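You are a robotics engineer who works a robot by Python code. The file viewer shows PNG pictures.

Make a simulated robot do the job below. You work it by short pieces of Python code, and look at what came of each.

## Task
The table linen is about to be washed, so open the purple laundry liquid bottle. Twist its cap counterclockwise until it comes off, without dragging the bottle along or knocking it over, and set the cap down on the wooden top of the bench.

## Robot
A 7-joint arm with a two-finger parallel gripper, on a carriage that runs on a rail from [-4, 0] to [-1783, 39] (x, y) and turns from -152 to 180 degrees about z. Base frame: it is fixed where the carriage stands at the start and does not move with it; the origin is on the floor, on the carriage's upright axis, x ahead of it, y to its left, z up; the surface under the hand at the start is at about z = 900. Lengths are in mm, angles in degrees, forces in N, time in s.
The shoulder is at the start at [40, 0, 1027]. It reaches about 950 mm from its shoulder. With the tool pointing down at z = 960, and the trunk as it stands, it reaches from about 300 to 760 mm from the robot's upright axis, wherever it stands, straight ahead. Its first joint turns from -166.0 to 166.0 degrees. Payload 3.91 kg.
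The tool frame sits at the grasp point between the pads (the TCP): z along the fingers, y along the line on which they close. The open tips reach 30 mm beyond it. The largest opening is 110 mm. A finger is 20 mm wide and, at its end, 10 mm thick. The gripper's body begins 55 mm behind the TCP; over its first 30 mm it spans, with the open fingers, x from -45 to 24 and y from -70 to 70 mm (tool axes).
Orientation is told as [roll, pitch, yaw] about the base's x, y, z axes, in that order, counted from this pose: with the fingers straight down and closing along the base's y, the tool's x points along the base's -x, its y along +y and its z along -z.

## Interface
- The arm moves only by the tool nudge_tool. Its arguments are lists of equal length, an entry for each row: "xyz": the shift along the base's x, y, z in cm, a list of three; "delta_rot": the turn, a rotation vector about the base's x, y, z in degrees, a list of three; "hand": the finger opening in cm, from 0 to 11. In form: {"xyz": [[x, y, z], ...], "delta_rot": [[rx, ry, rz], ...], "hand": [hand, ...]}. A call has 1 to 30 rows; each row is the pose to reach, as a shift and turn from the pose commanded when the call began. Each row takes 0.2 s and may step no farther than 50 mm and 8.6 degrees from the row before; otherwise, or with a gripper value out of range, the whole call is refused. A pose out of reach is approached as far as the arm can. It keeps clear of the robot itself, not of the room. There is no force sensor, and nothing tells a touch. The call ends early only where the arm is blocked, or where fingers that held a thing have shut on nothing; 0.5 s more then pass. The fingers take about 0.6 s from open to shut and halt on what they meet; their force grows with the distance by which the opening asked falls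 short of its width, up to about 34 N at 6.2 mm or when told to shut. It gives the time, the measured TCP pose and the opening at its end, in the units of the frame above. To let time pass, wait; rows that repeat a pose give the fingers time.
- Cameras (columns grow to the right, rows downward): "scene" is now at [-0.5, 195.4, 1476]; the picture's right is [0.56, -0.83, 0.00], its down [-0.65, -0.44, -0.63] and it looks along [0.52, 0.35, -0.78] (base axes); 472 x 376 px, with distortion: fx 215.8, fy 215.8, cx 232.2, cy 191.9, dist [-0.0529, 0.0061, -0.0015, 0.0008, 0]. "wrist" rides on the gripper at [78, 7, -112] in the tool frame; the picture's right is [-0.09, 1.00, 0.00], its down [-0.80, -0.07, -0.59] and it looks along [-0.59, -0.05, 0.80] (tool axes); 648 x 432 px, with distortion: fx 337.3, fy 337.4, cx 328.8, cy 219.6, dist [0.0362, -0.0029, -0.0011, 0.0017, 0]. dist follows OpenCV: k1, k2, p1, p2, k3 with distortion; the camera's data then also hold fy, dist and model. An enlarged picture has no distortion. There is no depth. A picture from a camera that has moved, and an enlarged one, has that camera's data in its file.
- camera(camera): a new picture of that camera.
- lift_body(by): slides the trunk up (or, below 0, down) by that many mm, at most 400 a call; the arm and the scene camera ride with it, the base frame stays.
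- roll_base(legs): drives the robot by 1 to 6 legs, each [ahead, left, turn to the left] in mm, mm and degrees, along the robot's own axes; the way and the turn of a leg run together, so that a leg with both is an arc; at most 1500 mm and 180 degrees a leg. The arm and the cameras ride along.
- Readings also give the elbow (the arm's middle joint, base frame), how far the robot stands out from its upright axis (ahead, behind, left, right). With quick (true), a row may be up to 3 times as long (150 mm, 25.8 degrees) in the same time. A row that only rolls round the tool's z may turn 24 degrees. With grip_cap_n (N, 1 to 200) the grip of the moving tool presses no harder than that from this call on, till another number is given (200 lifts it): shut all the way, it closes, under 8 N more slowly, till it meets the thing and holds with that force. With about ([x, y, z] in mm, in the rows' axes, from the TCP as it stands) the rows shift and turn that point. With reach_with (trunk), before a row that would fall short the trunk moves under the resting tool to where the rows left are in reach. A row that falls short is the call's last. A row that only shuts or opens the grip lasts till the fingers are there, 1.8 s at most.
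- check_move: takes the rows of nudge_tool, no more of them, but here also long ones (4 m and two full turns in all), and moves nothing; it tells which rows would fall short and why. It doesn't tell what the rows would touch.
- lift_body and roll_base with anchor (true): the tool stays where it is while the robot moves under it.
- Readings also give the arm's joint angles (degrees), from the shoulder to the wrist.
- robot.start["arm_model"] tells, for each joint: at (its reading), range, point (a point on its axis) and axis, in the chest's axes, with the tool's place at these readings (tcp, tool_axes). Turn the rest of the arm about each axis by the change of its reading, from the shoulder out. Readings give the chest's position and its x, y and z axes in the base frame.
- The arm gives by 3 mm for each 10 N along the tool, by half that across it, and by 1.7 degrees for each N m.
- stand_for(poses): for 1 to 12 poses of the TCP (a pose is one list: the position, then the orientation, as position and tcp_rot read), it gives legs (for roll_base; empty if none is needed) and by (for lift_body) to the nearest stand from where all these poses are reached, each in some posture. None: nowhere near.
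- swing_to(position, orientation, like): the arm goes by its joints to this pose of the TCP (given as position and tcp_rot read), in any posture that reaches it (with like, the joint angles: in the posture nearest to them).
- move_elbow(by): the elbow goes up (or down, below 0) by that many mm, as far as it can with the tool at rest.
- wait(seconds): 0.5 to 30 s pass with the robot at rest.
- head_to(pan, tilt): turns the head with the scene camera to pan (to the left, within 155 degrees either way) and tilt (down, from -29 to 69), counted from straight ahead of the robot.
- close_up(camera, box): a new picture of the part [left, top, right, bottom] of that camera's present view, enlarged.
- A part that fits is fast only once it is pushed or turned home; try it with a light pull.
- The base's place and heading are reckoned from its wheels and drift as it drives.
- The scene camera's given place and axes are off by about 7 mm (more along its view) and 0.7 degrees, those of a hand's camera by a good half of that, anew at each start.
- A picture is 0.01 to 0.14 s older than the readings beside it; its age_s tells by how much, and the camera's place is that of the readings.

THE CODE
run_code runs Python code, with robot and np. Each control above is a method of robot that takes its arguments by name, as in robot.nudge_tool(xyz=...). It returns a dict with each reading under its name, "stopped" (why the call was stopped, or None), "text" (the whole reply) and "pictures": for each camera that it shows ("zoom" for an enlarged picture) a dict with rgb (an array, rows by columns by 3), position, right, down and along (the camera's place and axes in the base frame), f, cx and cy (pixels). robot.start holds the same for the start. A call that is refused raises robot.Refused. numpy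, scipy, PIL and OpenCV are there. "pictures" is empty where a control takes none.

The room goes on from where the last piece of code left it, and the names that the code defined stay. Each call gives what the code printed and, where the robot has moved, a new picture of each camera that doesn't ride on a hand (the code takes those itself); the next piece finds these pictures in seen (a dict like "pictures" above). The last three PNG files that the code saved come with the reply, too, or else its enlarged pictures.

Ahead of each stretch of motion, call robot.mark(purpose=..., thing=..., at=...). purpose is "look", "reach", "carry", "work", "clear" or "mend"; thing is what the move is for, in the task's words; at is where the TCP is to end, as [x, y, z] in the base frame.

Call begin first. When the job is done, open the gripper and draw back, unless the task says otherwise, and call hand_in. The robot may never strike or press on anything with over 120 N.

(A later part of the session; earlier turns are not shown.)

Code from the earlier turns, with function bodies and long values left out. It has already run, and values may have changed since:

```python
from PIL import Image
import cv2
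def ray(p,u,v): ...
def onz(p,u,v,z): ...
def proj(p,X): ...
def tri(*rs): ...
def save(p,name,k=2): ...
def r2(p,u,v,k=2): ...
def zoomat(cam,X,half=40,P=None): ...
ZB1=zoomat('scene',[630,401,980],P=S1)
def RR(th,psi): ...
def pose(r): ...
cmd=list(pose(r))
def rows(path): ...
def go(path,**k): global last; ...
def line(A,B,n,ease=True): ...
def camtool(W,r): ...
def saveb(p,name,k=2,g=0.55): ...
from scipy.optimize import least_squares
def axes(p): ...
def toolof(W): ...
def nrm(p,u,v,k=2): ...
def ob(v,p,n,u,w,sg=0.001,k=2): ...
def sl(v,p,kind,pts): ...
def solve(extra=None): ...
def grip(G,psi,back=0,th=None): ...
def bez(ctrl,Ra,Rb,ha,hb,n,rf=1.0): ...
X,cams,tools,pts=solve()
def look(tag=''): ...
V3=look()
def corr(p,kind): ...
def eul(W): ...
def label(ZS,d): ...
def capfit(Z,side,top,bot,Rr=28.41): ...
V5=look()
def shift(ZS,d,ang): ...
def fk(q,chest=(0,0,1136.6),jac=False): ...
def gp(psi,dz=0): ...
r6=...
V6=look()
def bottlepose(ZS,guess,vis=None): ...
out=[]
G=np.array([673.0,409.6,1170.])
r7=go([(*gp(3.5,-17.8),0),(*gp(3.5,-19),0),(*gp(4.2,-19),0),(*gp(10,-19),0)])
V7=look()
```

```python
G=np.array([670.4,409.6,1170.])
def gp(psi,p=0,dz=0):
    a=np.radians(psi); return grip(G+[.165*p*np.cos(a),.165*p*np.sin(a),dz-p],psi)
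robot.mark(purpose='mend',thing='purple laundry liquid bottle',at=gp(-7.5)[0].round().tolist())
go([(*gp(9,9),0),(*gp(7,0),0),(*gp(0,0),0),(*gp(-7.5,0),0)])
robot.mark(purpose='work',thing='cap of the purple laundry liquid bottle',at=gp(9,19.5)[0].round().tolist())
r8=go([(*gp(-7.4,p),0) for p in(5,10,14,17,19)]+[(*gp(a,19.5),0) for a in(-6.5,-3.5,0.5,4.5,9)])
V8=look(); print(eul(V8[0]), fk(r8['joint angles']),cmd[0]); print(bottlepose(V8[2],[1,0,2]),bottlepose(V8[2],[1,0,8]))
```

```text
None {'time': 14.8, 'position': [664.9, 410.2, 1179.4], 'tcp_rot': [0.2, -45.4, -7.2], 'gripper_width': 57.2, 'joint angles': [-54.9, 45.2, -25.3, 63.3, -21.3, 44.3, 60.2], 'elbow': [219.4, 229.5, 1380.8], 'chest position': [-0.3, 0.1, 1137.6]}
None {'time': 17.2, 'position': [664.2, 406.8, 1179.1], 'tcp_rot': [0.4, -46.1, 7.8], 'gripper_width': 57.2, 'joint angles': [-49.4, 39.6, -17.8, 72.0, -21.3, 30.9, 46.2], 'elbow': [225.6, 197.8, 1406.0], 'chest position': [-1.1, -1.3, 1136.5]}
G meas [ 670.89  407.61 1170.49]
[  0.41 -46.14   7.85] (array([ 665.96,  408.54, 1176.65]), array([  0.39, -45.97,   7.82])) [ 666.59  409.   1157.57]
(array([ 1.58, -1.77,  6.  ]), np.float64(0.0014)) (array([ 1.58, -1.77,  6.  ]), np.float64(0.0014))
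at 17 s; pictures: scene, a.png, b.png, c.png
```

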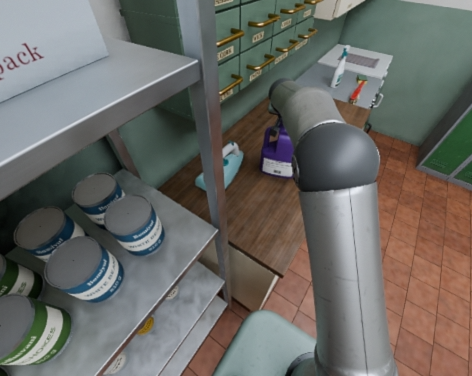

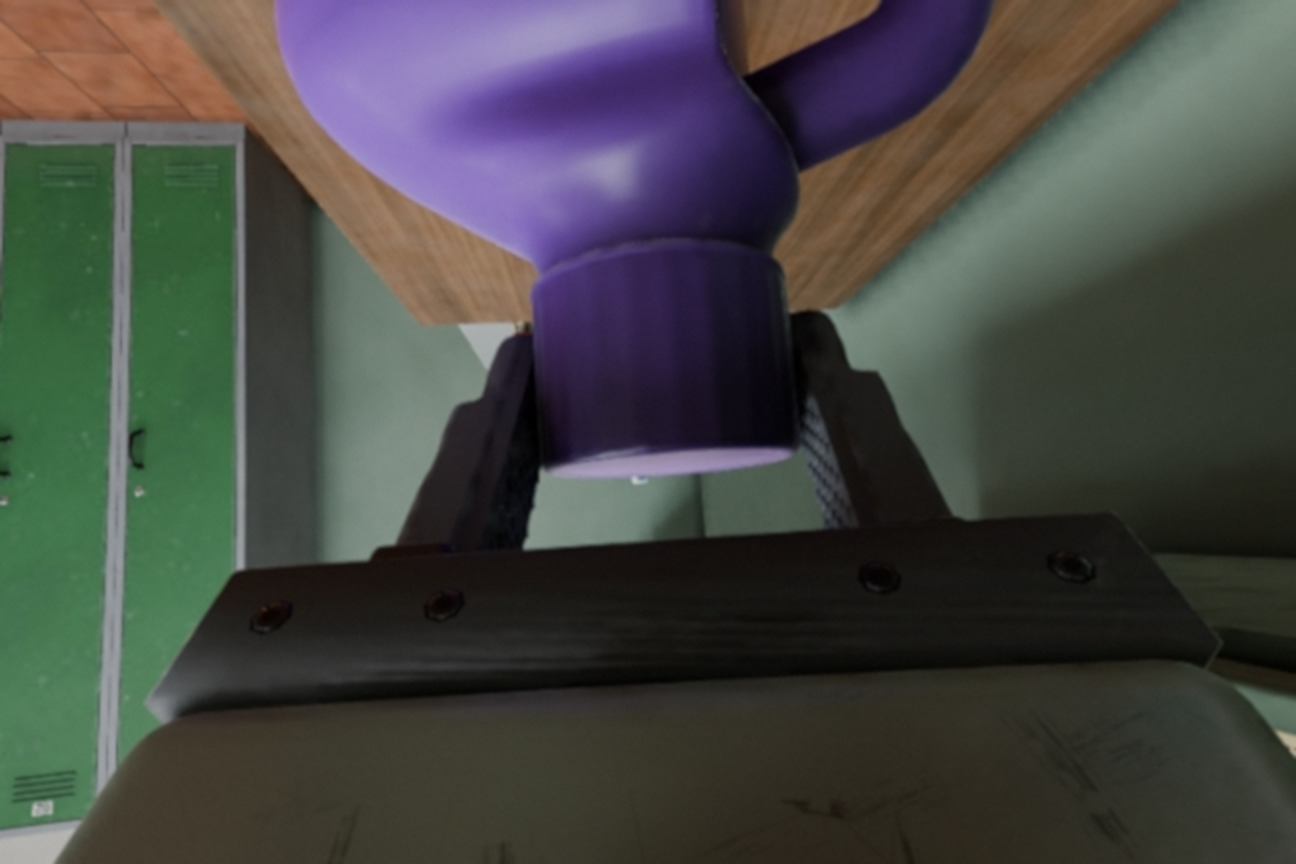

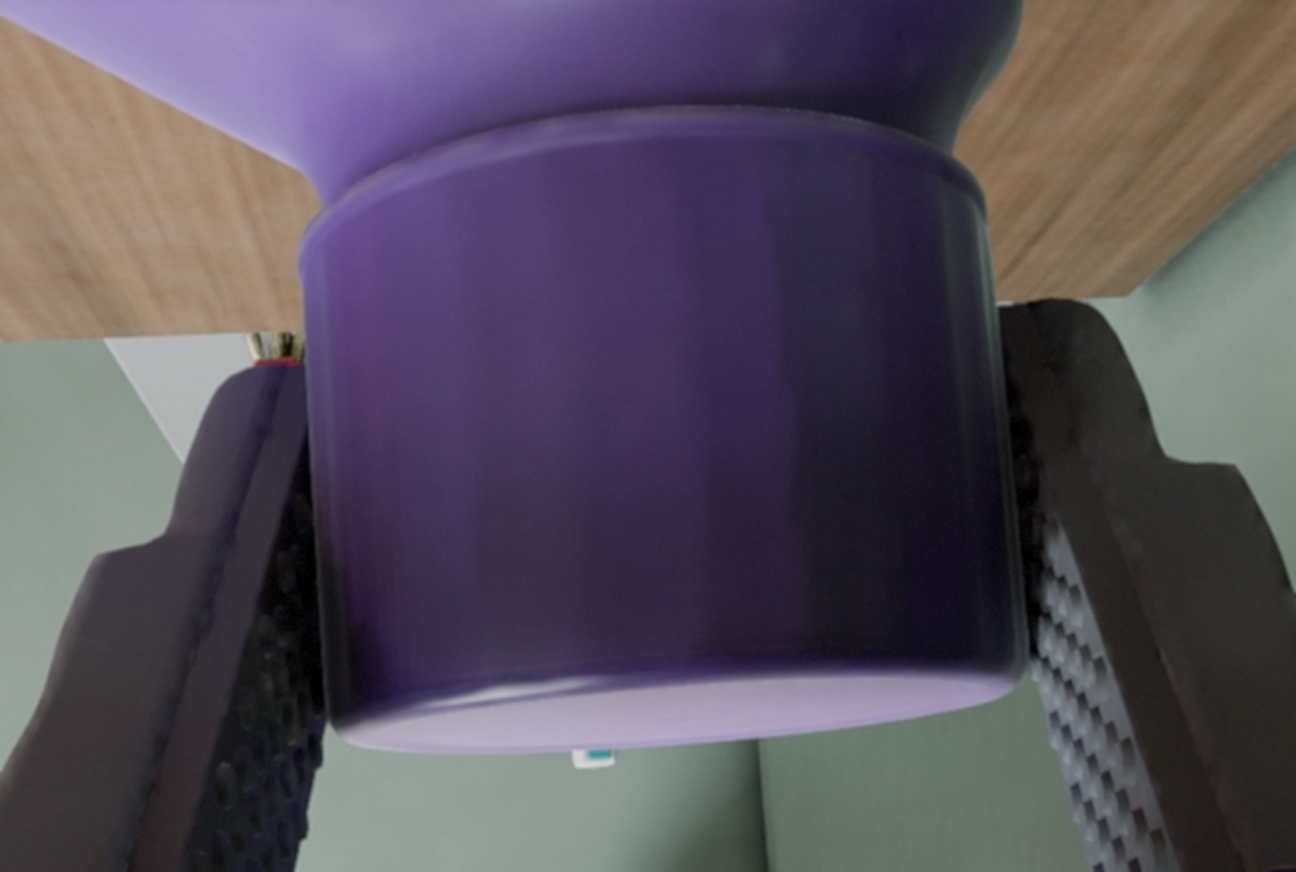

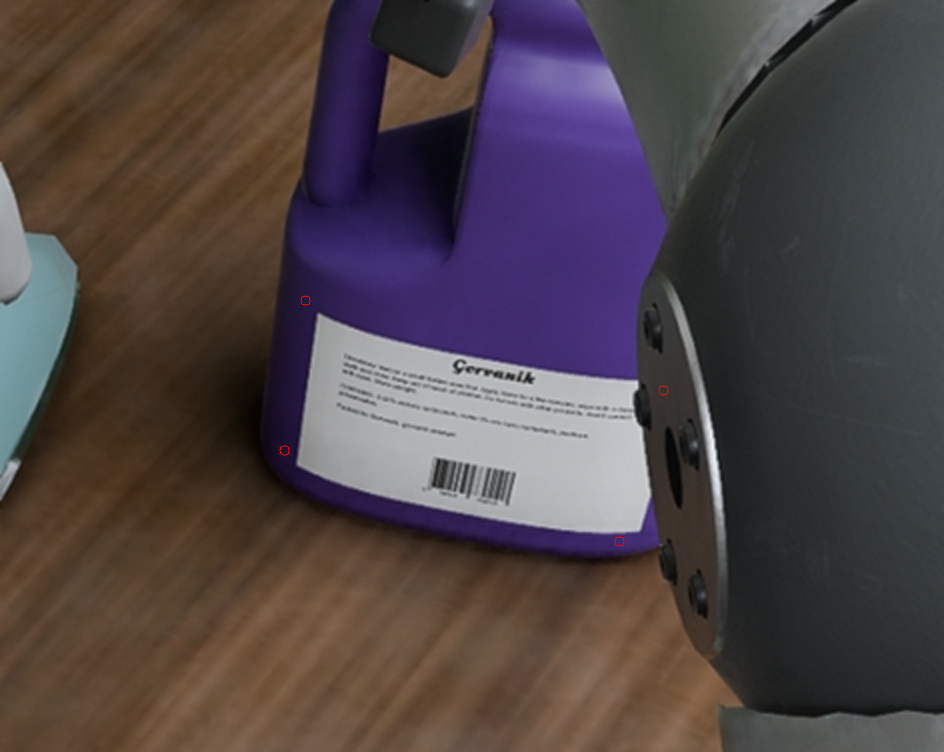

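```python
robot.mark(purpose='work',thing='cap of the purple laundry liquid bottle',at=gp(24,20)[0].round().tolist())
r9=go([(*gp(a,20),0) for a in(10,16,24)])
V9=look(); print(eul(V9[0]), fk(r9['joint angles']),cmd[0]); print(bottlepose(V9[2],[1,-1,7]),bottlepose(V9[2],[1,-1,12]))
```

```text
None {'time': 18.1, 'position': [666.0, 403.9, 1179.2], 'tcp_rot': [0.3, -46.3, 23.2], 'gripper_width': 57.2, 'joint angles': [-36.8, 36.2, -2.5, 76.1, -17.9, 23.2, 25.6], 'elbow': [244.7, 150.4, 1420.4], 'chest position': [-0.8, -1.4, 1136.5]}
G meas [ 673.11  407.48 1170.08]
[  0.38 -46.3   23.36] (array([ 667.46,  406.96, 1177.63]), array([  0.31, -46.21,  23.28])) [ 666.95  408.07 1157.07]
(array([ 2.82, -1.79,  7.67]), np.float64(0.0015)) (array([ 2.82, -1.79,  7.67]), np.float64(0.0015))
at 18 s; pictures: scene, a.png, b.png, c.png
```

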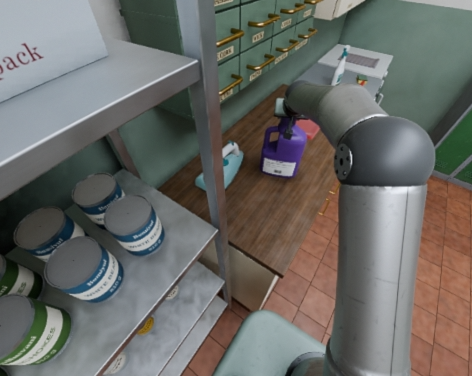

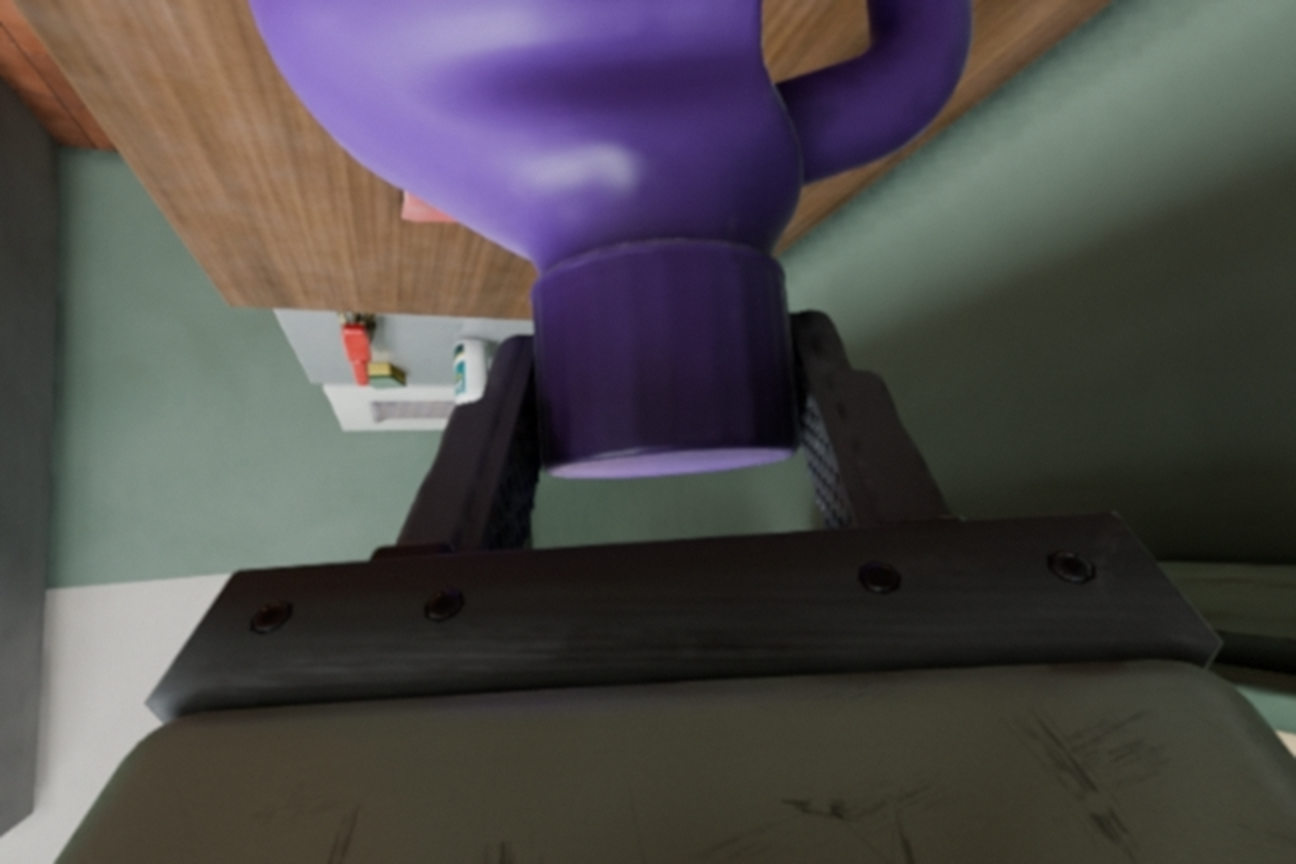

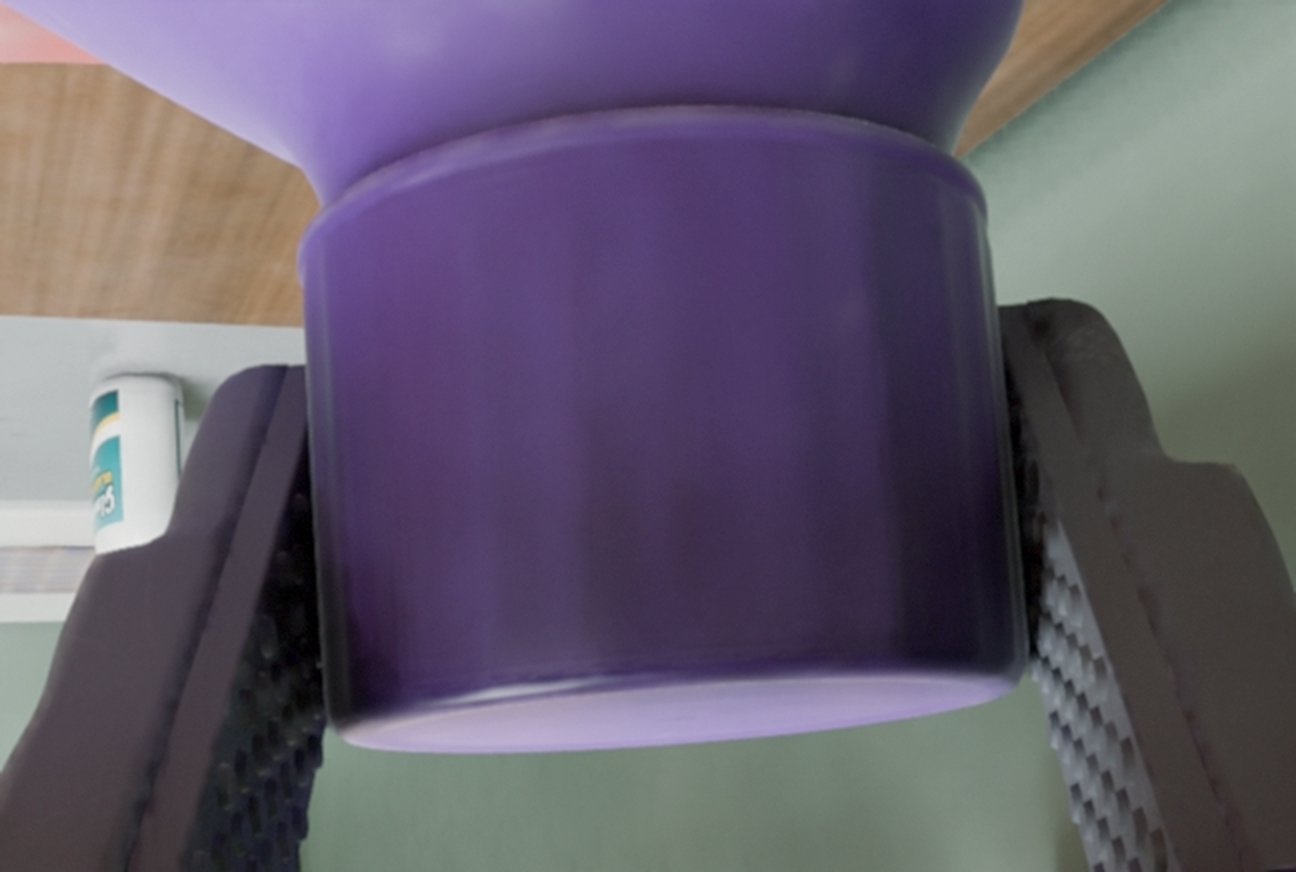

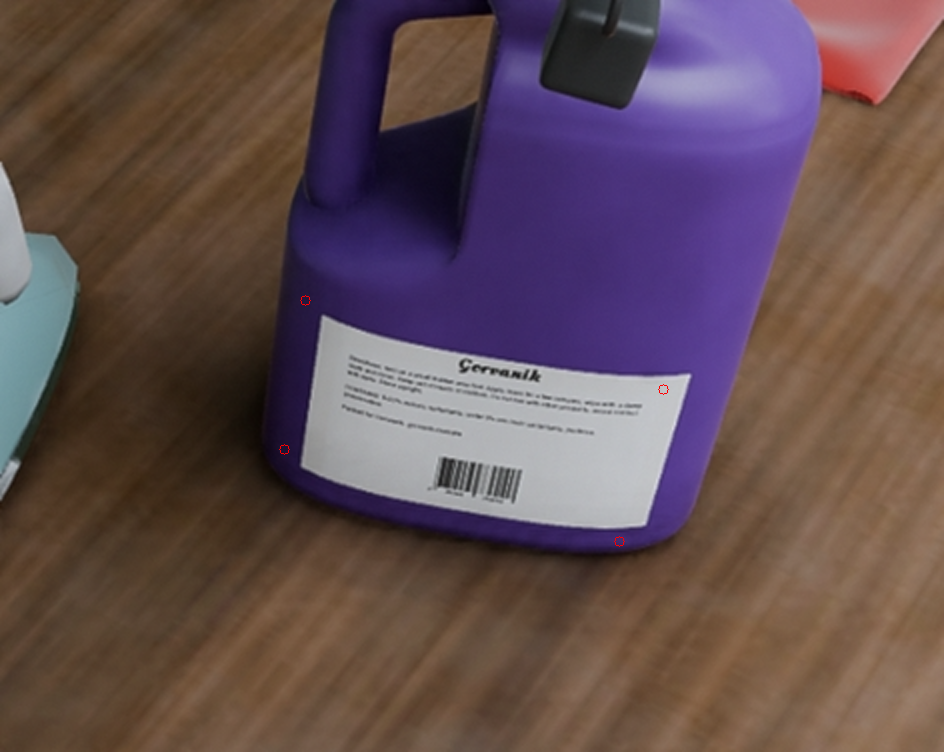

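```python
Ga=G.copy(); Gb=np.array([671.8,407.9,1170.])
def gp(psi,p=0,dz=0):
    a=np.radians(psi); return grip(Gb+(Ga-Gb)*p/20+[.165*p*np.cos(a),.165*p*np.sin(a),dz-p],psi)
pa=[(*gp(a,p),0) for a,p in((28,20),(35,19),(43,17),(51,14),(59,11))]
print(robot.check_move(**rows(pa+[(*gp(a,5),0) for a in(67,75,83,91,99,103,107,111)]))['text'])
robot.mark(purpose='work',thing='cap of the purple laundry liquid bottle',at=pa[-1][0].round().tolist())
r10=go(pa)
V10=look(); print(eul(V10[0]), fk(r10['joint angles']),cmd[0]); print(bottlepose(V10[2],[2,-1,8]),bottlepose(V10[2],[1,-1,12]))
```

```text
would fall short: row 13 (row 13: the arm is stretched; short by 2.0 mm and 5.0 degrees; no clear posture reaches the last pose from here; it does with the tool turned by [8.0, -20.0, -21.0] degrees about the base axes; with reach_with the robot looks for a place from which the rows are in reach)
None {'time': 19.4, 'position': [668.3, 401.1, 1180.0], 'tcp_rot': [0.1, -46.0, 58.1], 'gripper_width': 57.2, 'joint angles': [-3.3, 44.8, 41.9, 71.4, -9.1, 30.7, -27.1], 'elbow': [327.1, 43.9, 1387.2], 'chest position': [-1.0, -1.9, 1136.6]}
G meas [ 672.26  407.8  1171.69]
[  0.3  -46.1   58.16] (array([ 669.56,  403.3 , 1178.41]), array([  0.38, -46.05,  58.04])) [ 668.32  404.33 1166.07]
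(array([ 2.91, -1.6 ,  7.69]), np.float64(0.0029)) (array([ 2.91, -1.6 ,  7.69]), np.float64(0.0029))
at 19 s; pictures: scene, a.png, b.png, c.png
```

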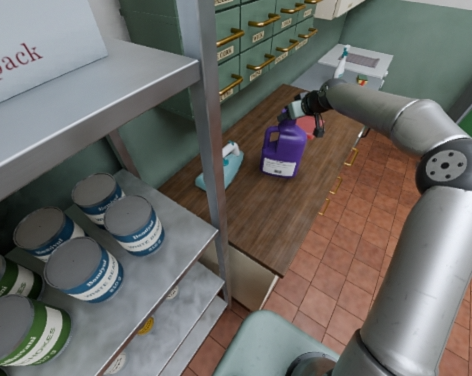

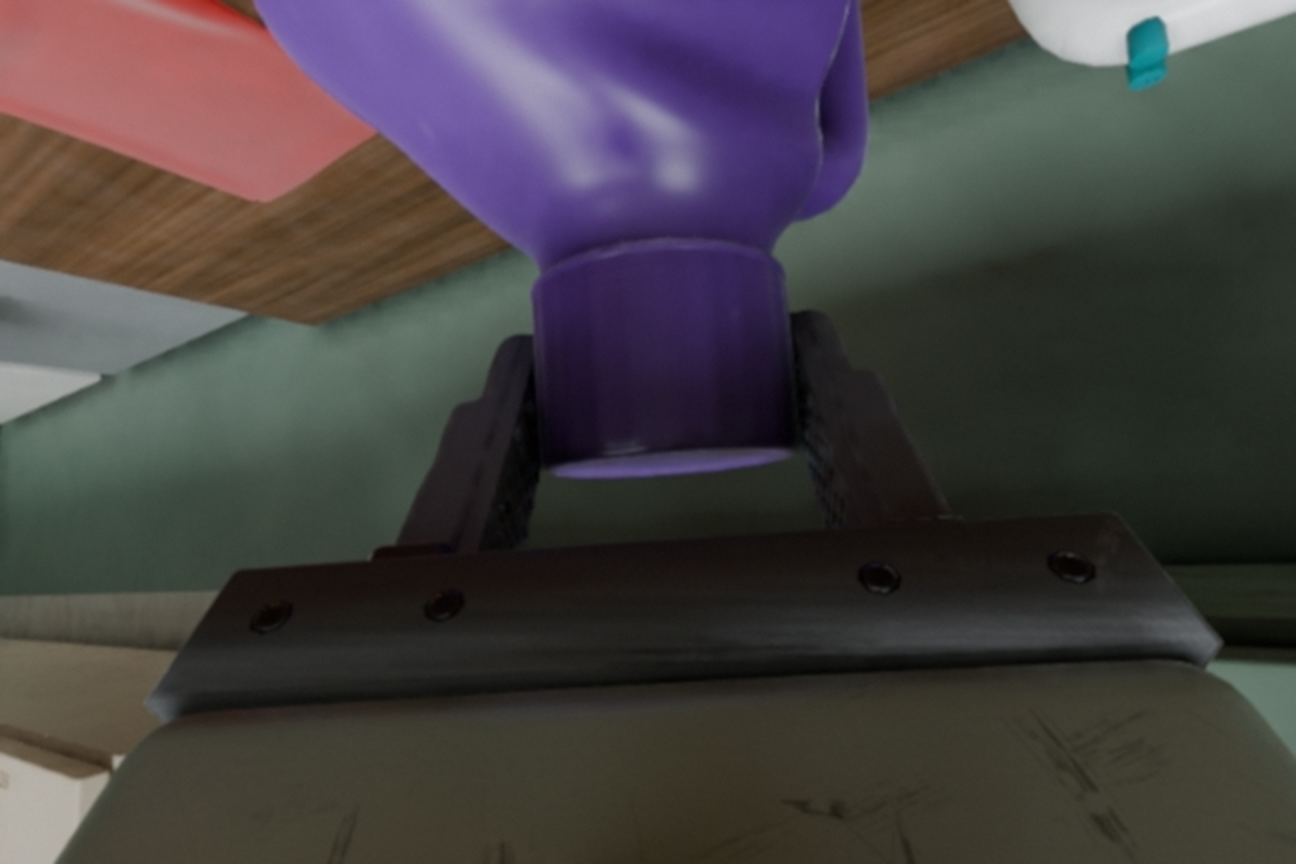

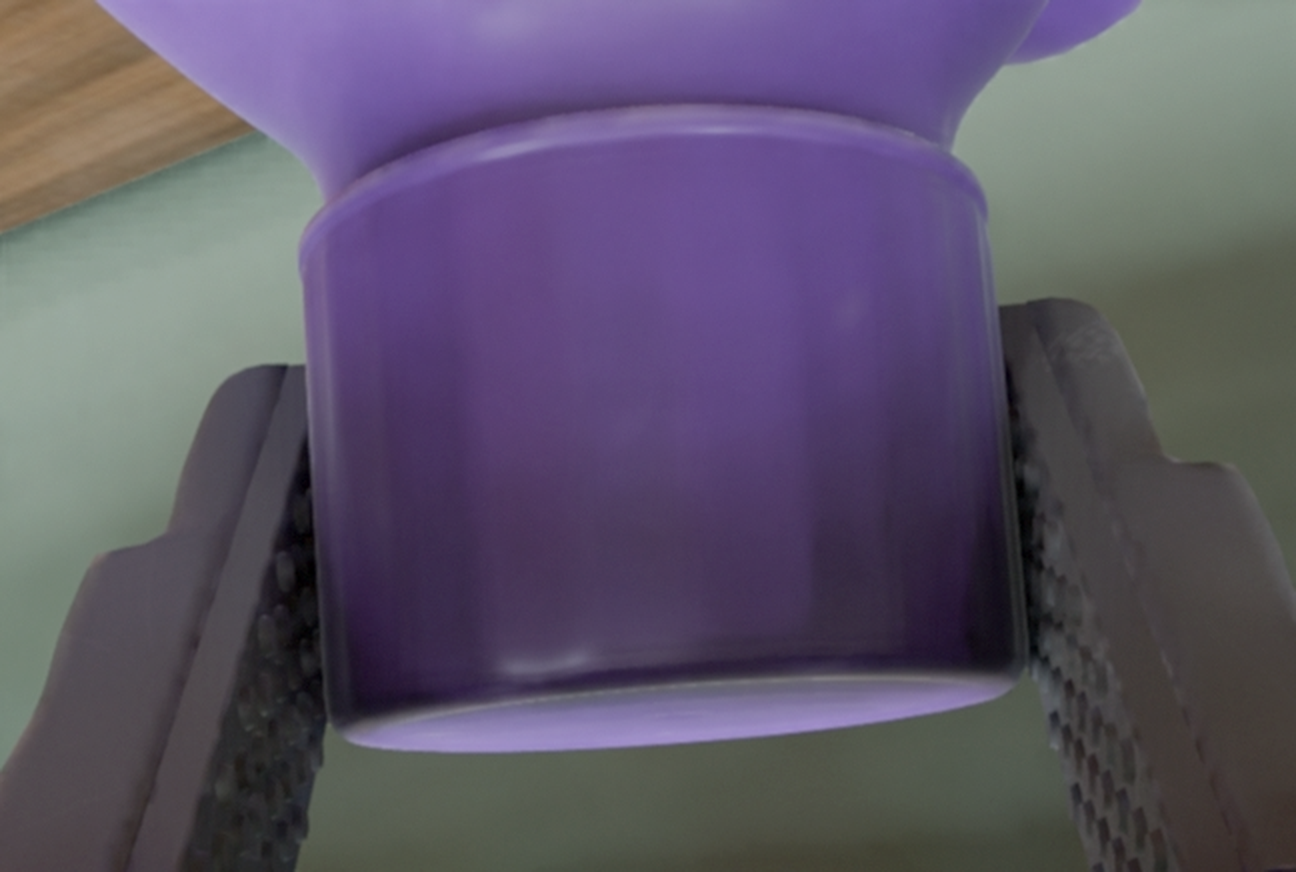

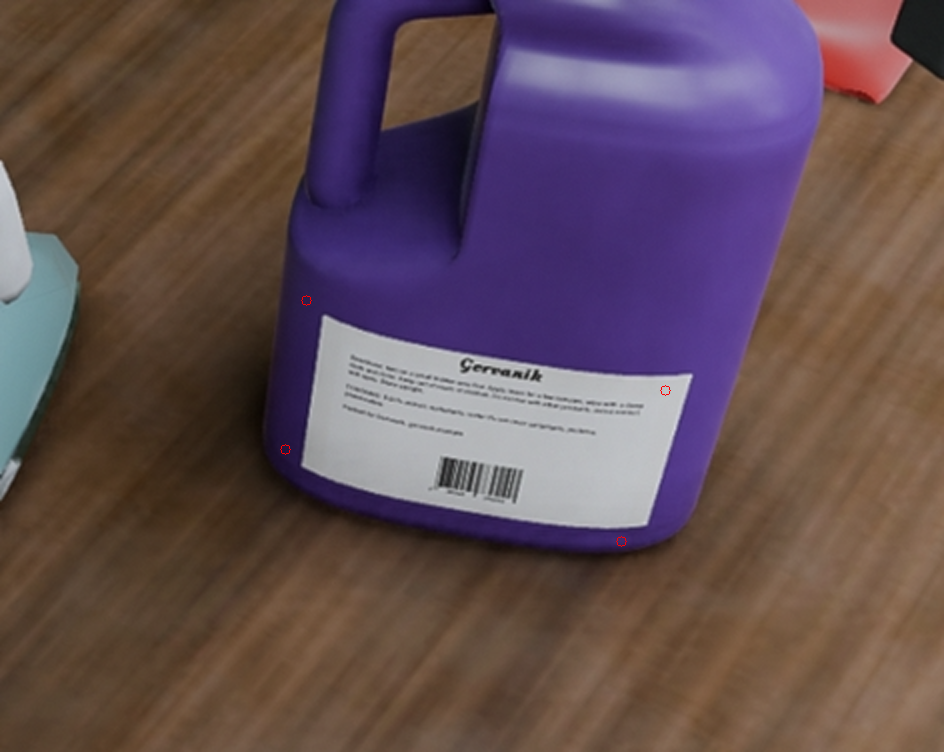

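```python
pa=[(*gp(a,p),0) for a,p in((64,10),(72,9),(80,8),(88,7),(95,6),(100,4),(101,-1))]
robot.mark(purpose='work',thing='cap of the purple laundry liquid bottle',at=pa[-1][0].round().tolist())
r11=go(pa+[(*gp(101,-1),7.6)])
V11=look(); print(eul(V11[0]), fk(r11['joint angles']),cmd[0]); print(bottlepose(V11[2],[2,-1,8]))
ZS11=zoomat('scene',[672,408,1160]); save(ZS11,'c.png')
```

```text
None {'time': 21.3, 'position': [671.6, 400.7, 1180.8], 'tcp_rot': [-0.1, -45.3, 101.0], 'gripper_width': 76.1, 'joint angles': [-8.1, 66.6, 57.9, 31.1, -9.4, 77.4, -69.6], 'elbow': [388.7, 80.5, 1268.5], 'chest position': [-0.3, 0.1, 1138.3]}
G meas [ 671.37  408.35 1171.98]
[ -0.03 -45.32 101.08] (array([ 672.89,  400.75, 1180.03]), array([ -0.02, -45.24, 100.84])) [ 673.25  400.71 1178.07]
(array([ 3.07, -1.81,  7.71]), np.float64(0.0037))
at 21 s; pictures: scene, a.png, b.png, c.png
```

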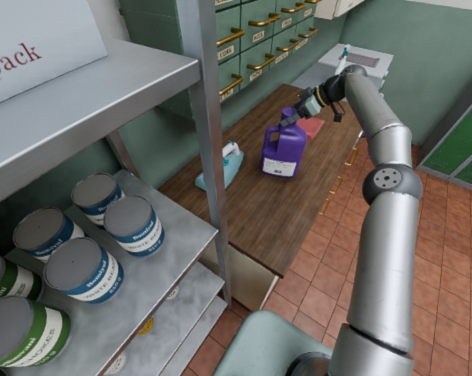

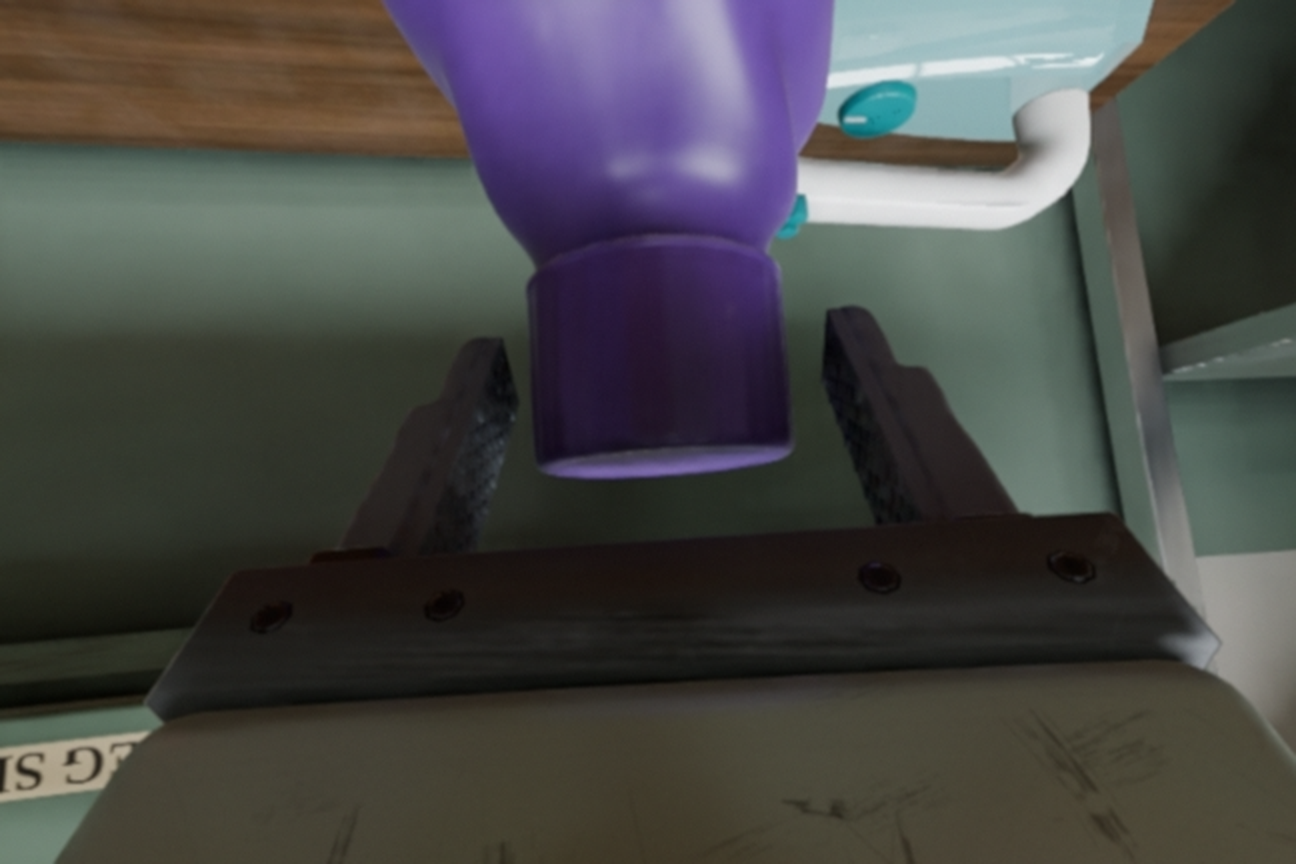

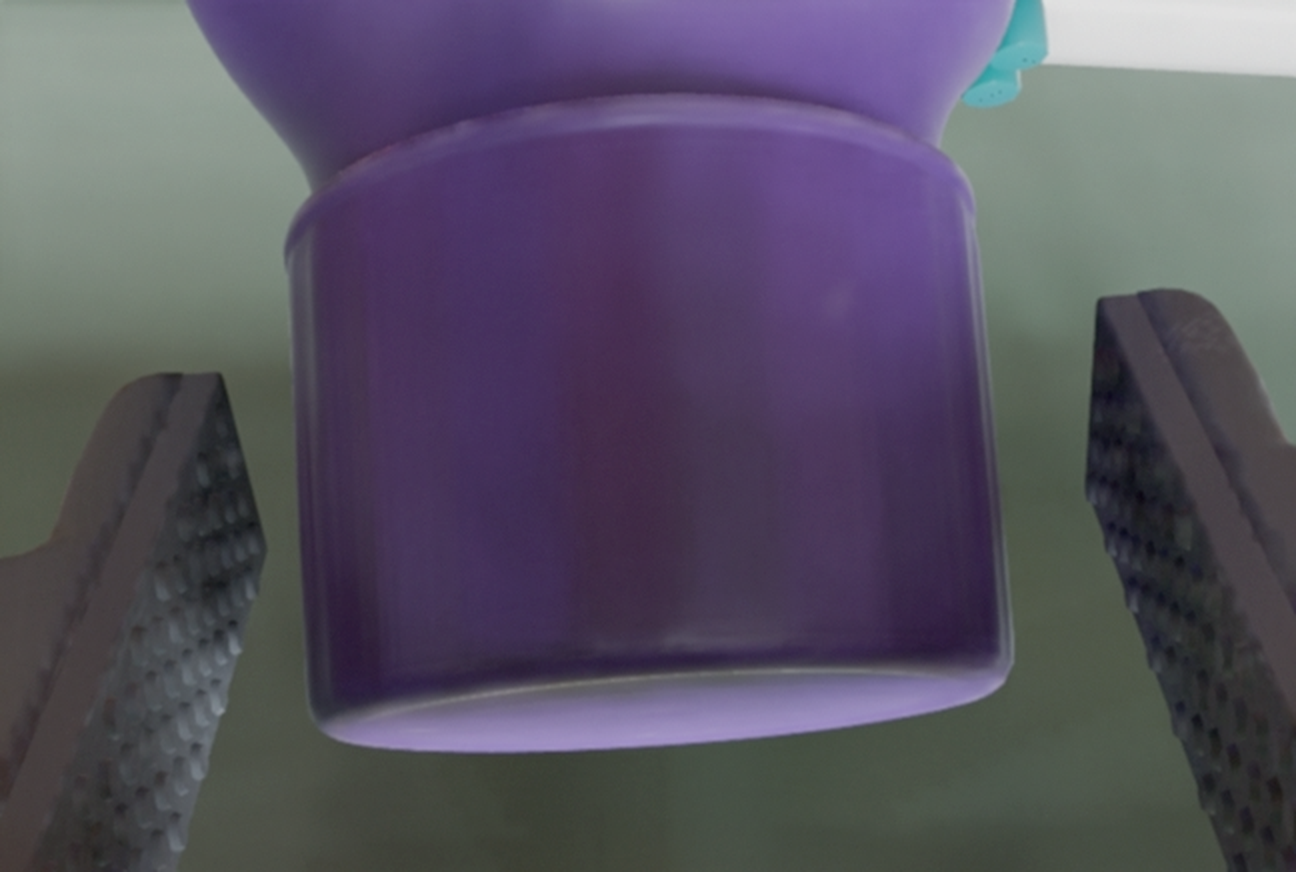

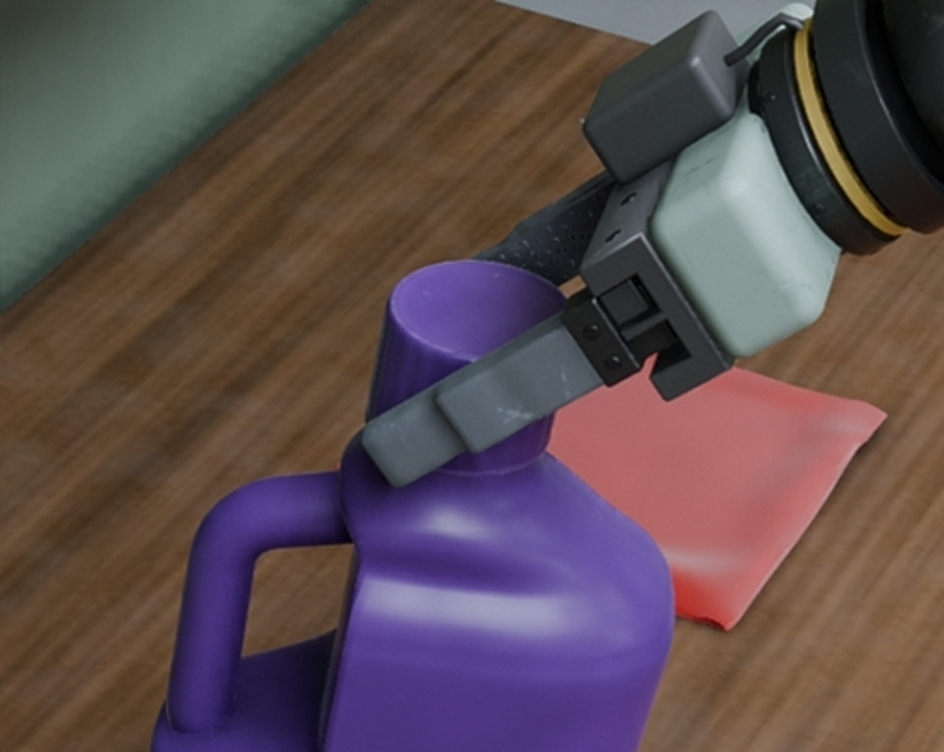

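```python
capfit(V11[1],[(291,330),(299,500),(308,680),(979,270),(997,470),(1012,640)],[(450,751),(600,751),(750,738),(900,715)],[(480,118),(600,97),(720,94),(860,113)])
Gb=np.array([672.3,407.7,1170.]); Ga=Gb.copy()
def arc(a,b,mx=8.4):
    d=abs(b-a); n=int(np.ceil(d/mx+.9)); w=np.ones(n); w[0]=w[-1]=.55
    return a+(b-a)*np.cumsum(w)/w.sum()
def regrip(a,b,dz):
    pa=[(*gp(q,0,dz),7.6) for q in arc(a,b)]; pa[-1]=(*pa[-1][:2],6.8)
    robot.mark(purpose='reach',thing='cap of the purple laundry liquid bottle',at=pa[-1][0].round().tolist())
    return go(pa+[(*gp(b,0,dz),0)])
def stroke(a,b,dz,p=5,rise=1,pull=2.5):
    qs=arc(a,b); pa=[(*gp(a+1,p,dz),0)]+[(*gp(q,p,dz+rise*(q-a)/(b-a)),0) for q in qs]+[(*gp(b,0,dz+rise+pull),0)]
    robot.mark(purpose='work',thing='cap of the purple laundry liquid bottle',at=pa[-1][0].round().tolist())
    return go(pa)
r12=regrip(101,-12,0.5)
if not r12['stopped'] and 55<r12['gripper_width']<59:
    print(robot.check_move(**rows([(*gp(q,0,2),0) for q in arc(-12,101)]))['text'])
    V12=look()
```

```text
cap [ 672.46  408.96 1185.53 1145.27] rel G [  1.08   0.61  13.54 -26.71] [ 0.09  0.01 -0.11  0.1   0.   -0.1  -0.05  0.2  -0.01 -0.24 -0.06  0.03
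  0.    0.04]
None {'time': 25.6, 'position': [665.4, 409.2, 1179.9], 'tcp_rot': [-0.1, -45.1, -12.3], 'gripper_width': 56.6, 'joint angles': [-53.7, 46.7, -23.0, 59.5, -24.5, 50.0, 65.6], 'elbow': [228.3, 234.5, 1371.8], 'chest position': [-0.1, -0.1, 1138.2]}
every row is in reach
G meas [ 672.12  407.34 1170.71]
at 26 s; pictures: scene, a.png, b.png, c.png
```

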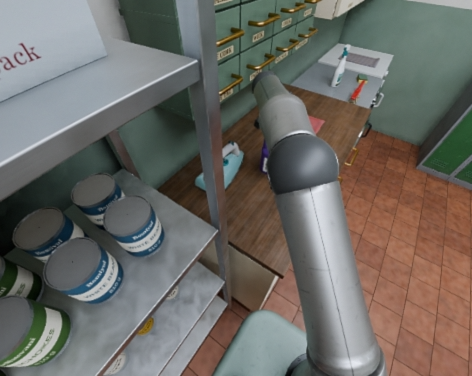

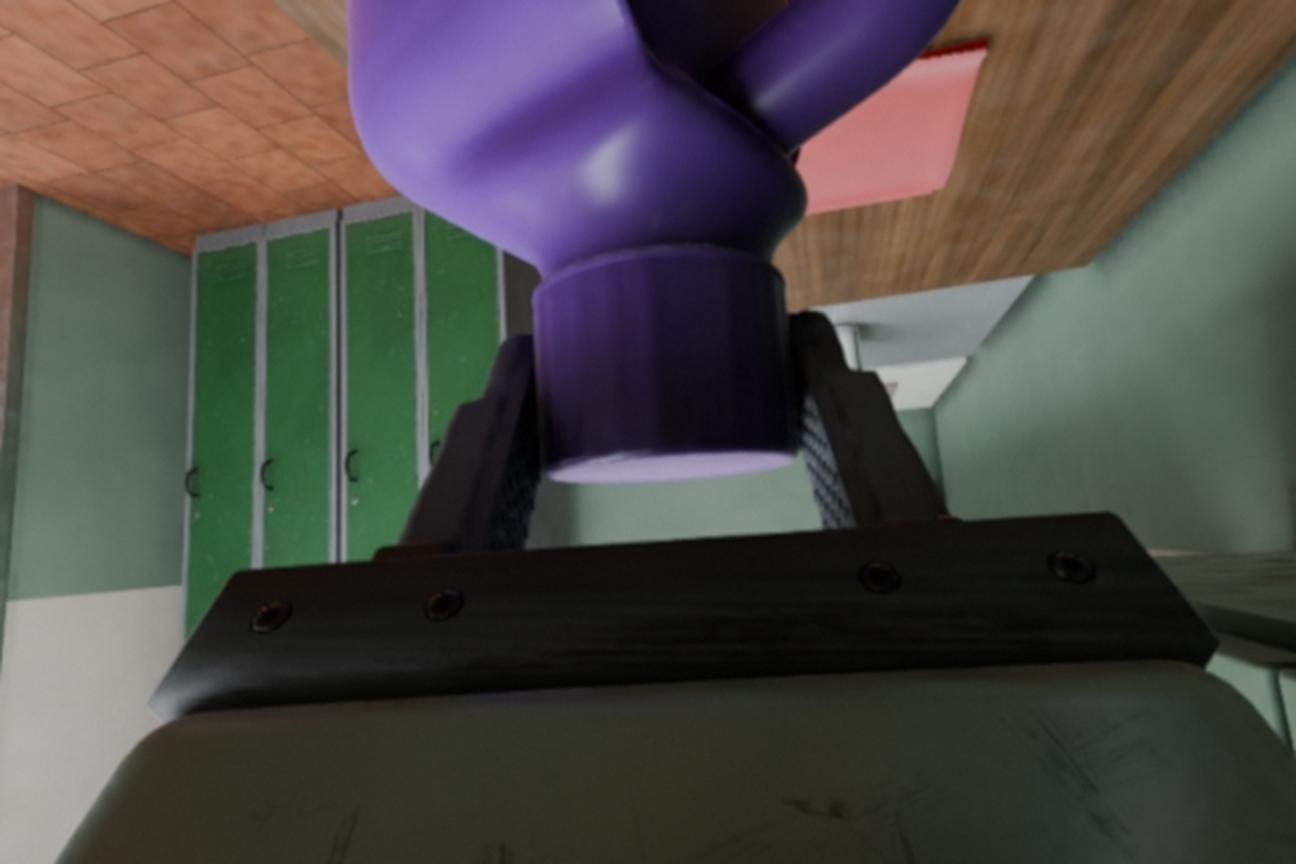

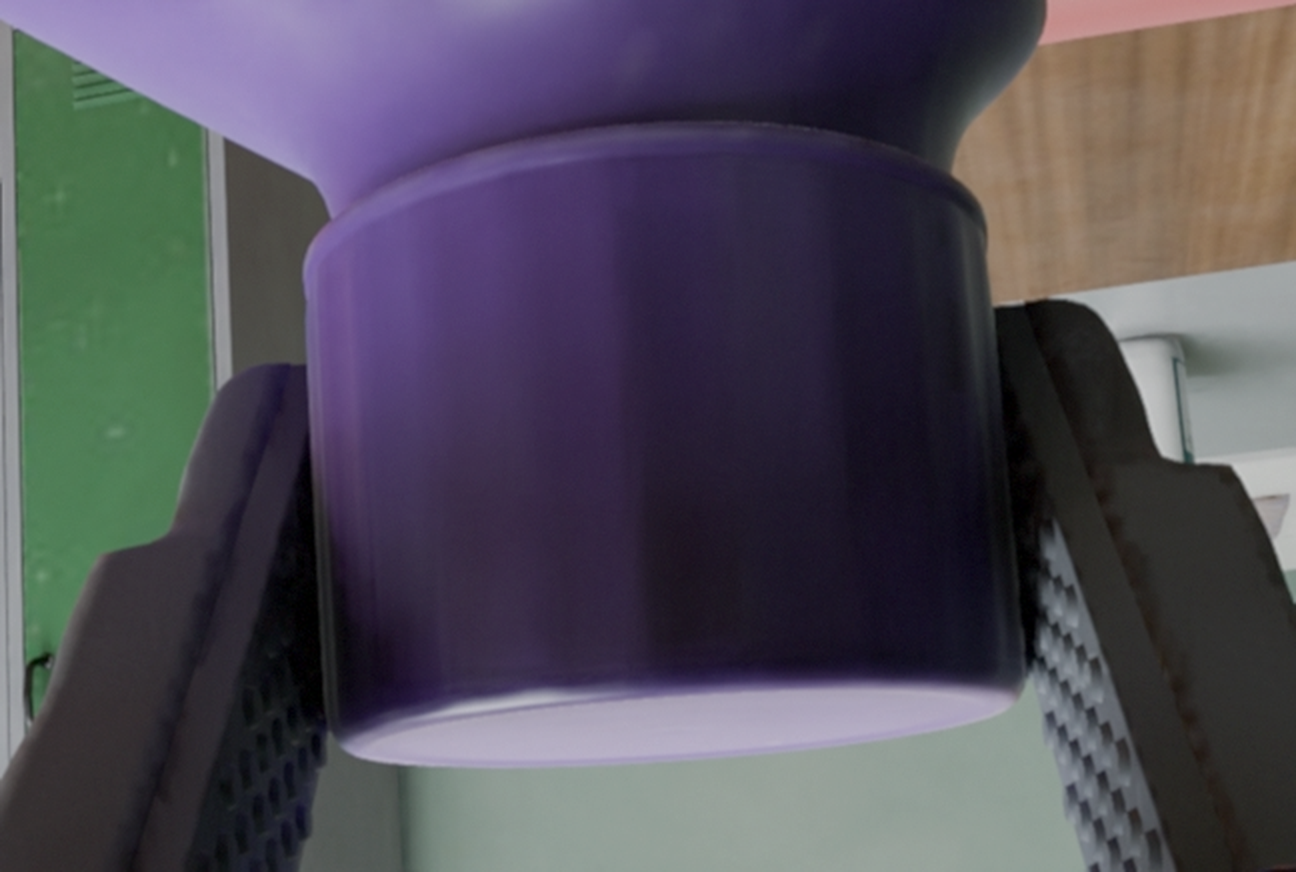

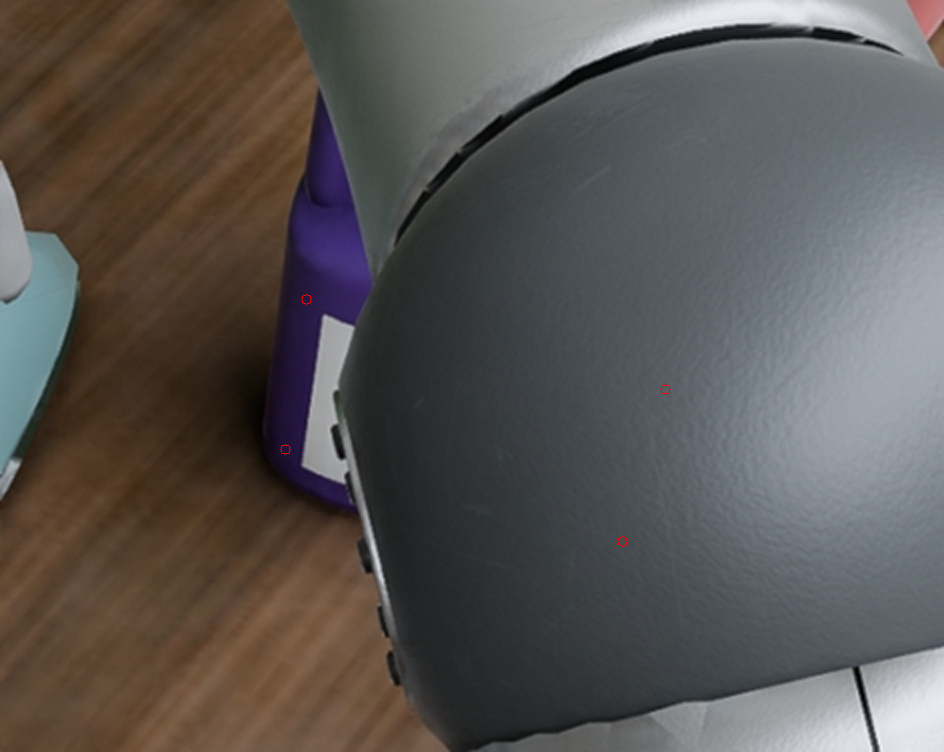

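```python
r13=stroke(-12,101,0.5,p=6,rise=1.2,pull=2)
V13=look(); print(eul(V13[0]), fk(r13['joint angles'],r13['chest position']),cmd[0]); print(bottlepose(V13[2],[2,-1,8]))
```

```text
None {'time': 29.4, 'position': [674.9, 401.5, 1180.4], 'tcp_rot': [-0.3, -44.8, 100.9], 'gripper_width': 56.6, 'joint angles': [-8.7, 66.9, 58.2, 29.7, -10.2, 78.1, -69.5], 'elbow': [388.8, 88.2, 1269.1], 'chest position': [0.1, 0.1, 1137.9]}
G meas [ 674.42  409.   1173.21]
[ -0.3  -45.07 101.1 ] (array([ 674.4 ,  401.37, 1183.19]), array([ -0.38, -44.99, 101.04])) [ 673.65  400.76 1180.77]
(array([ 3.91, -0.88,  8.89]), np.float64(0.0048))
at 29 s; pictures: scene, a.png, b.png, c.png
```

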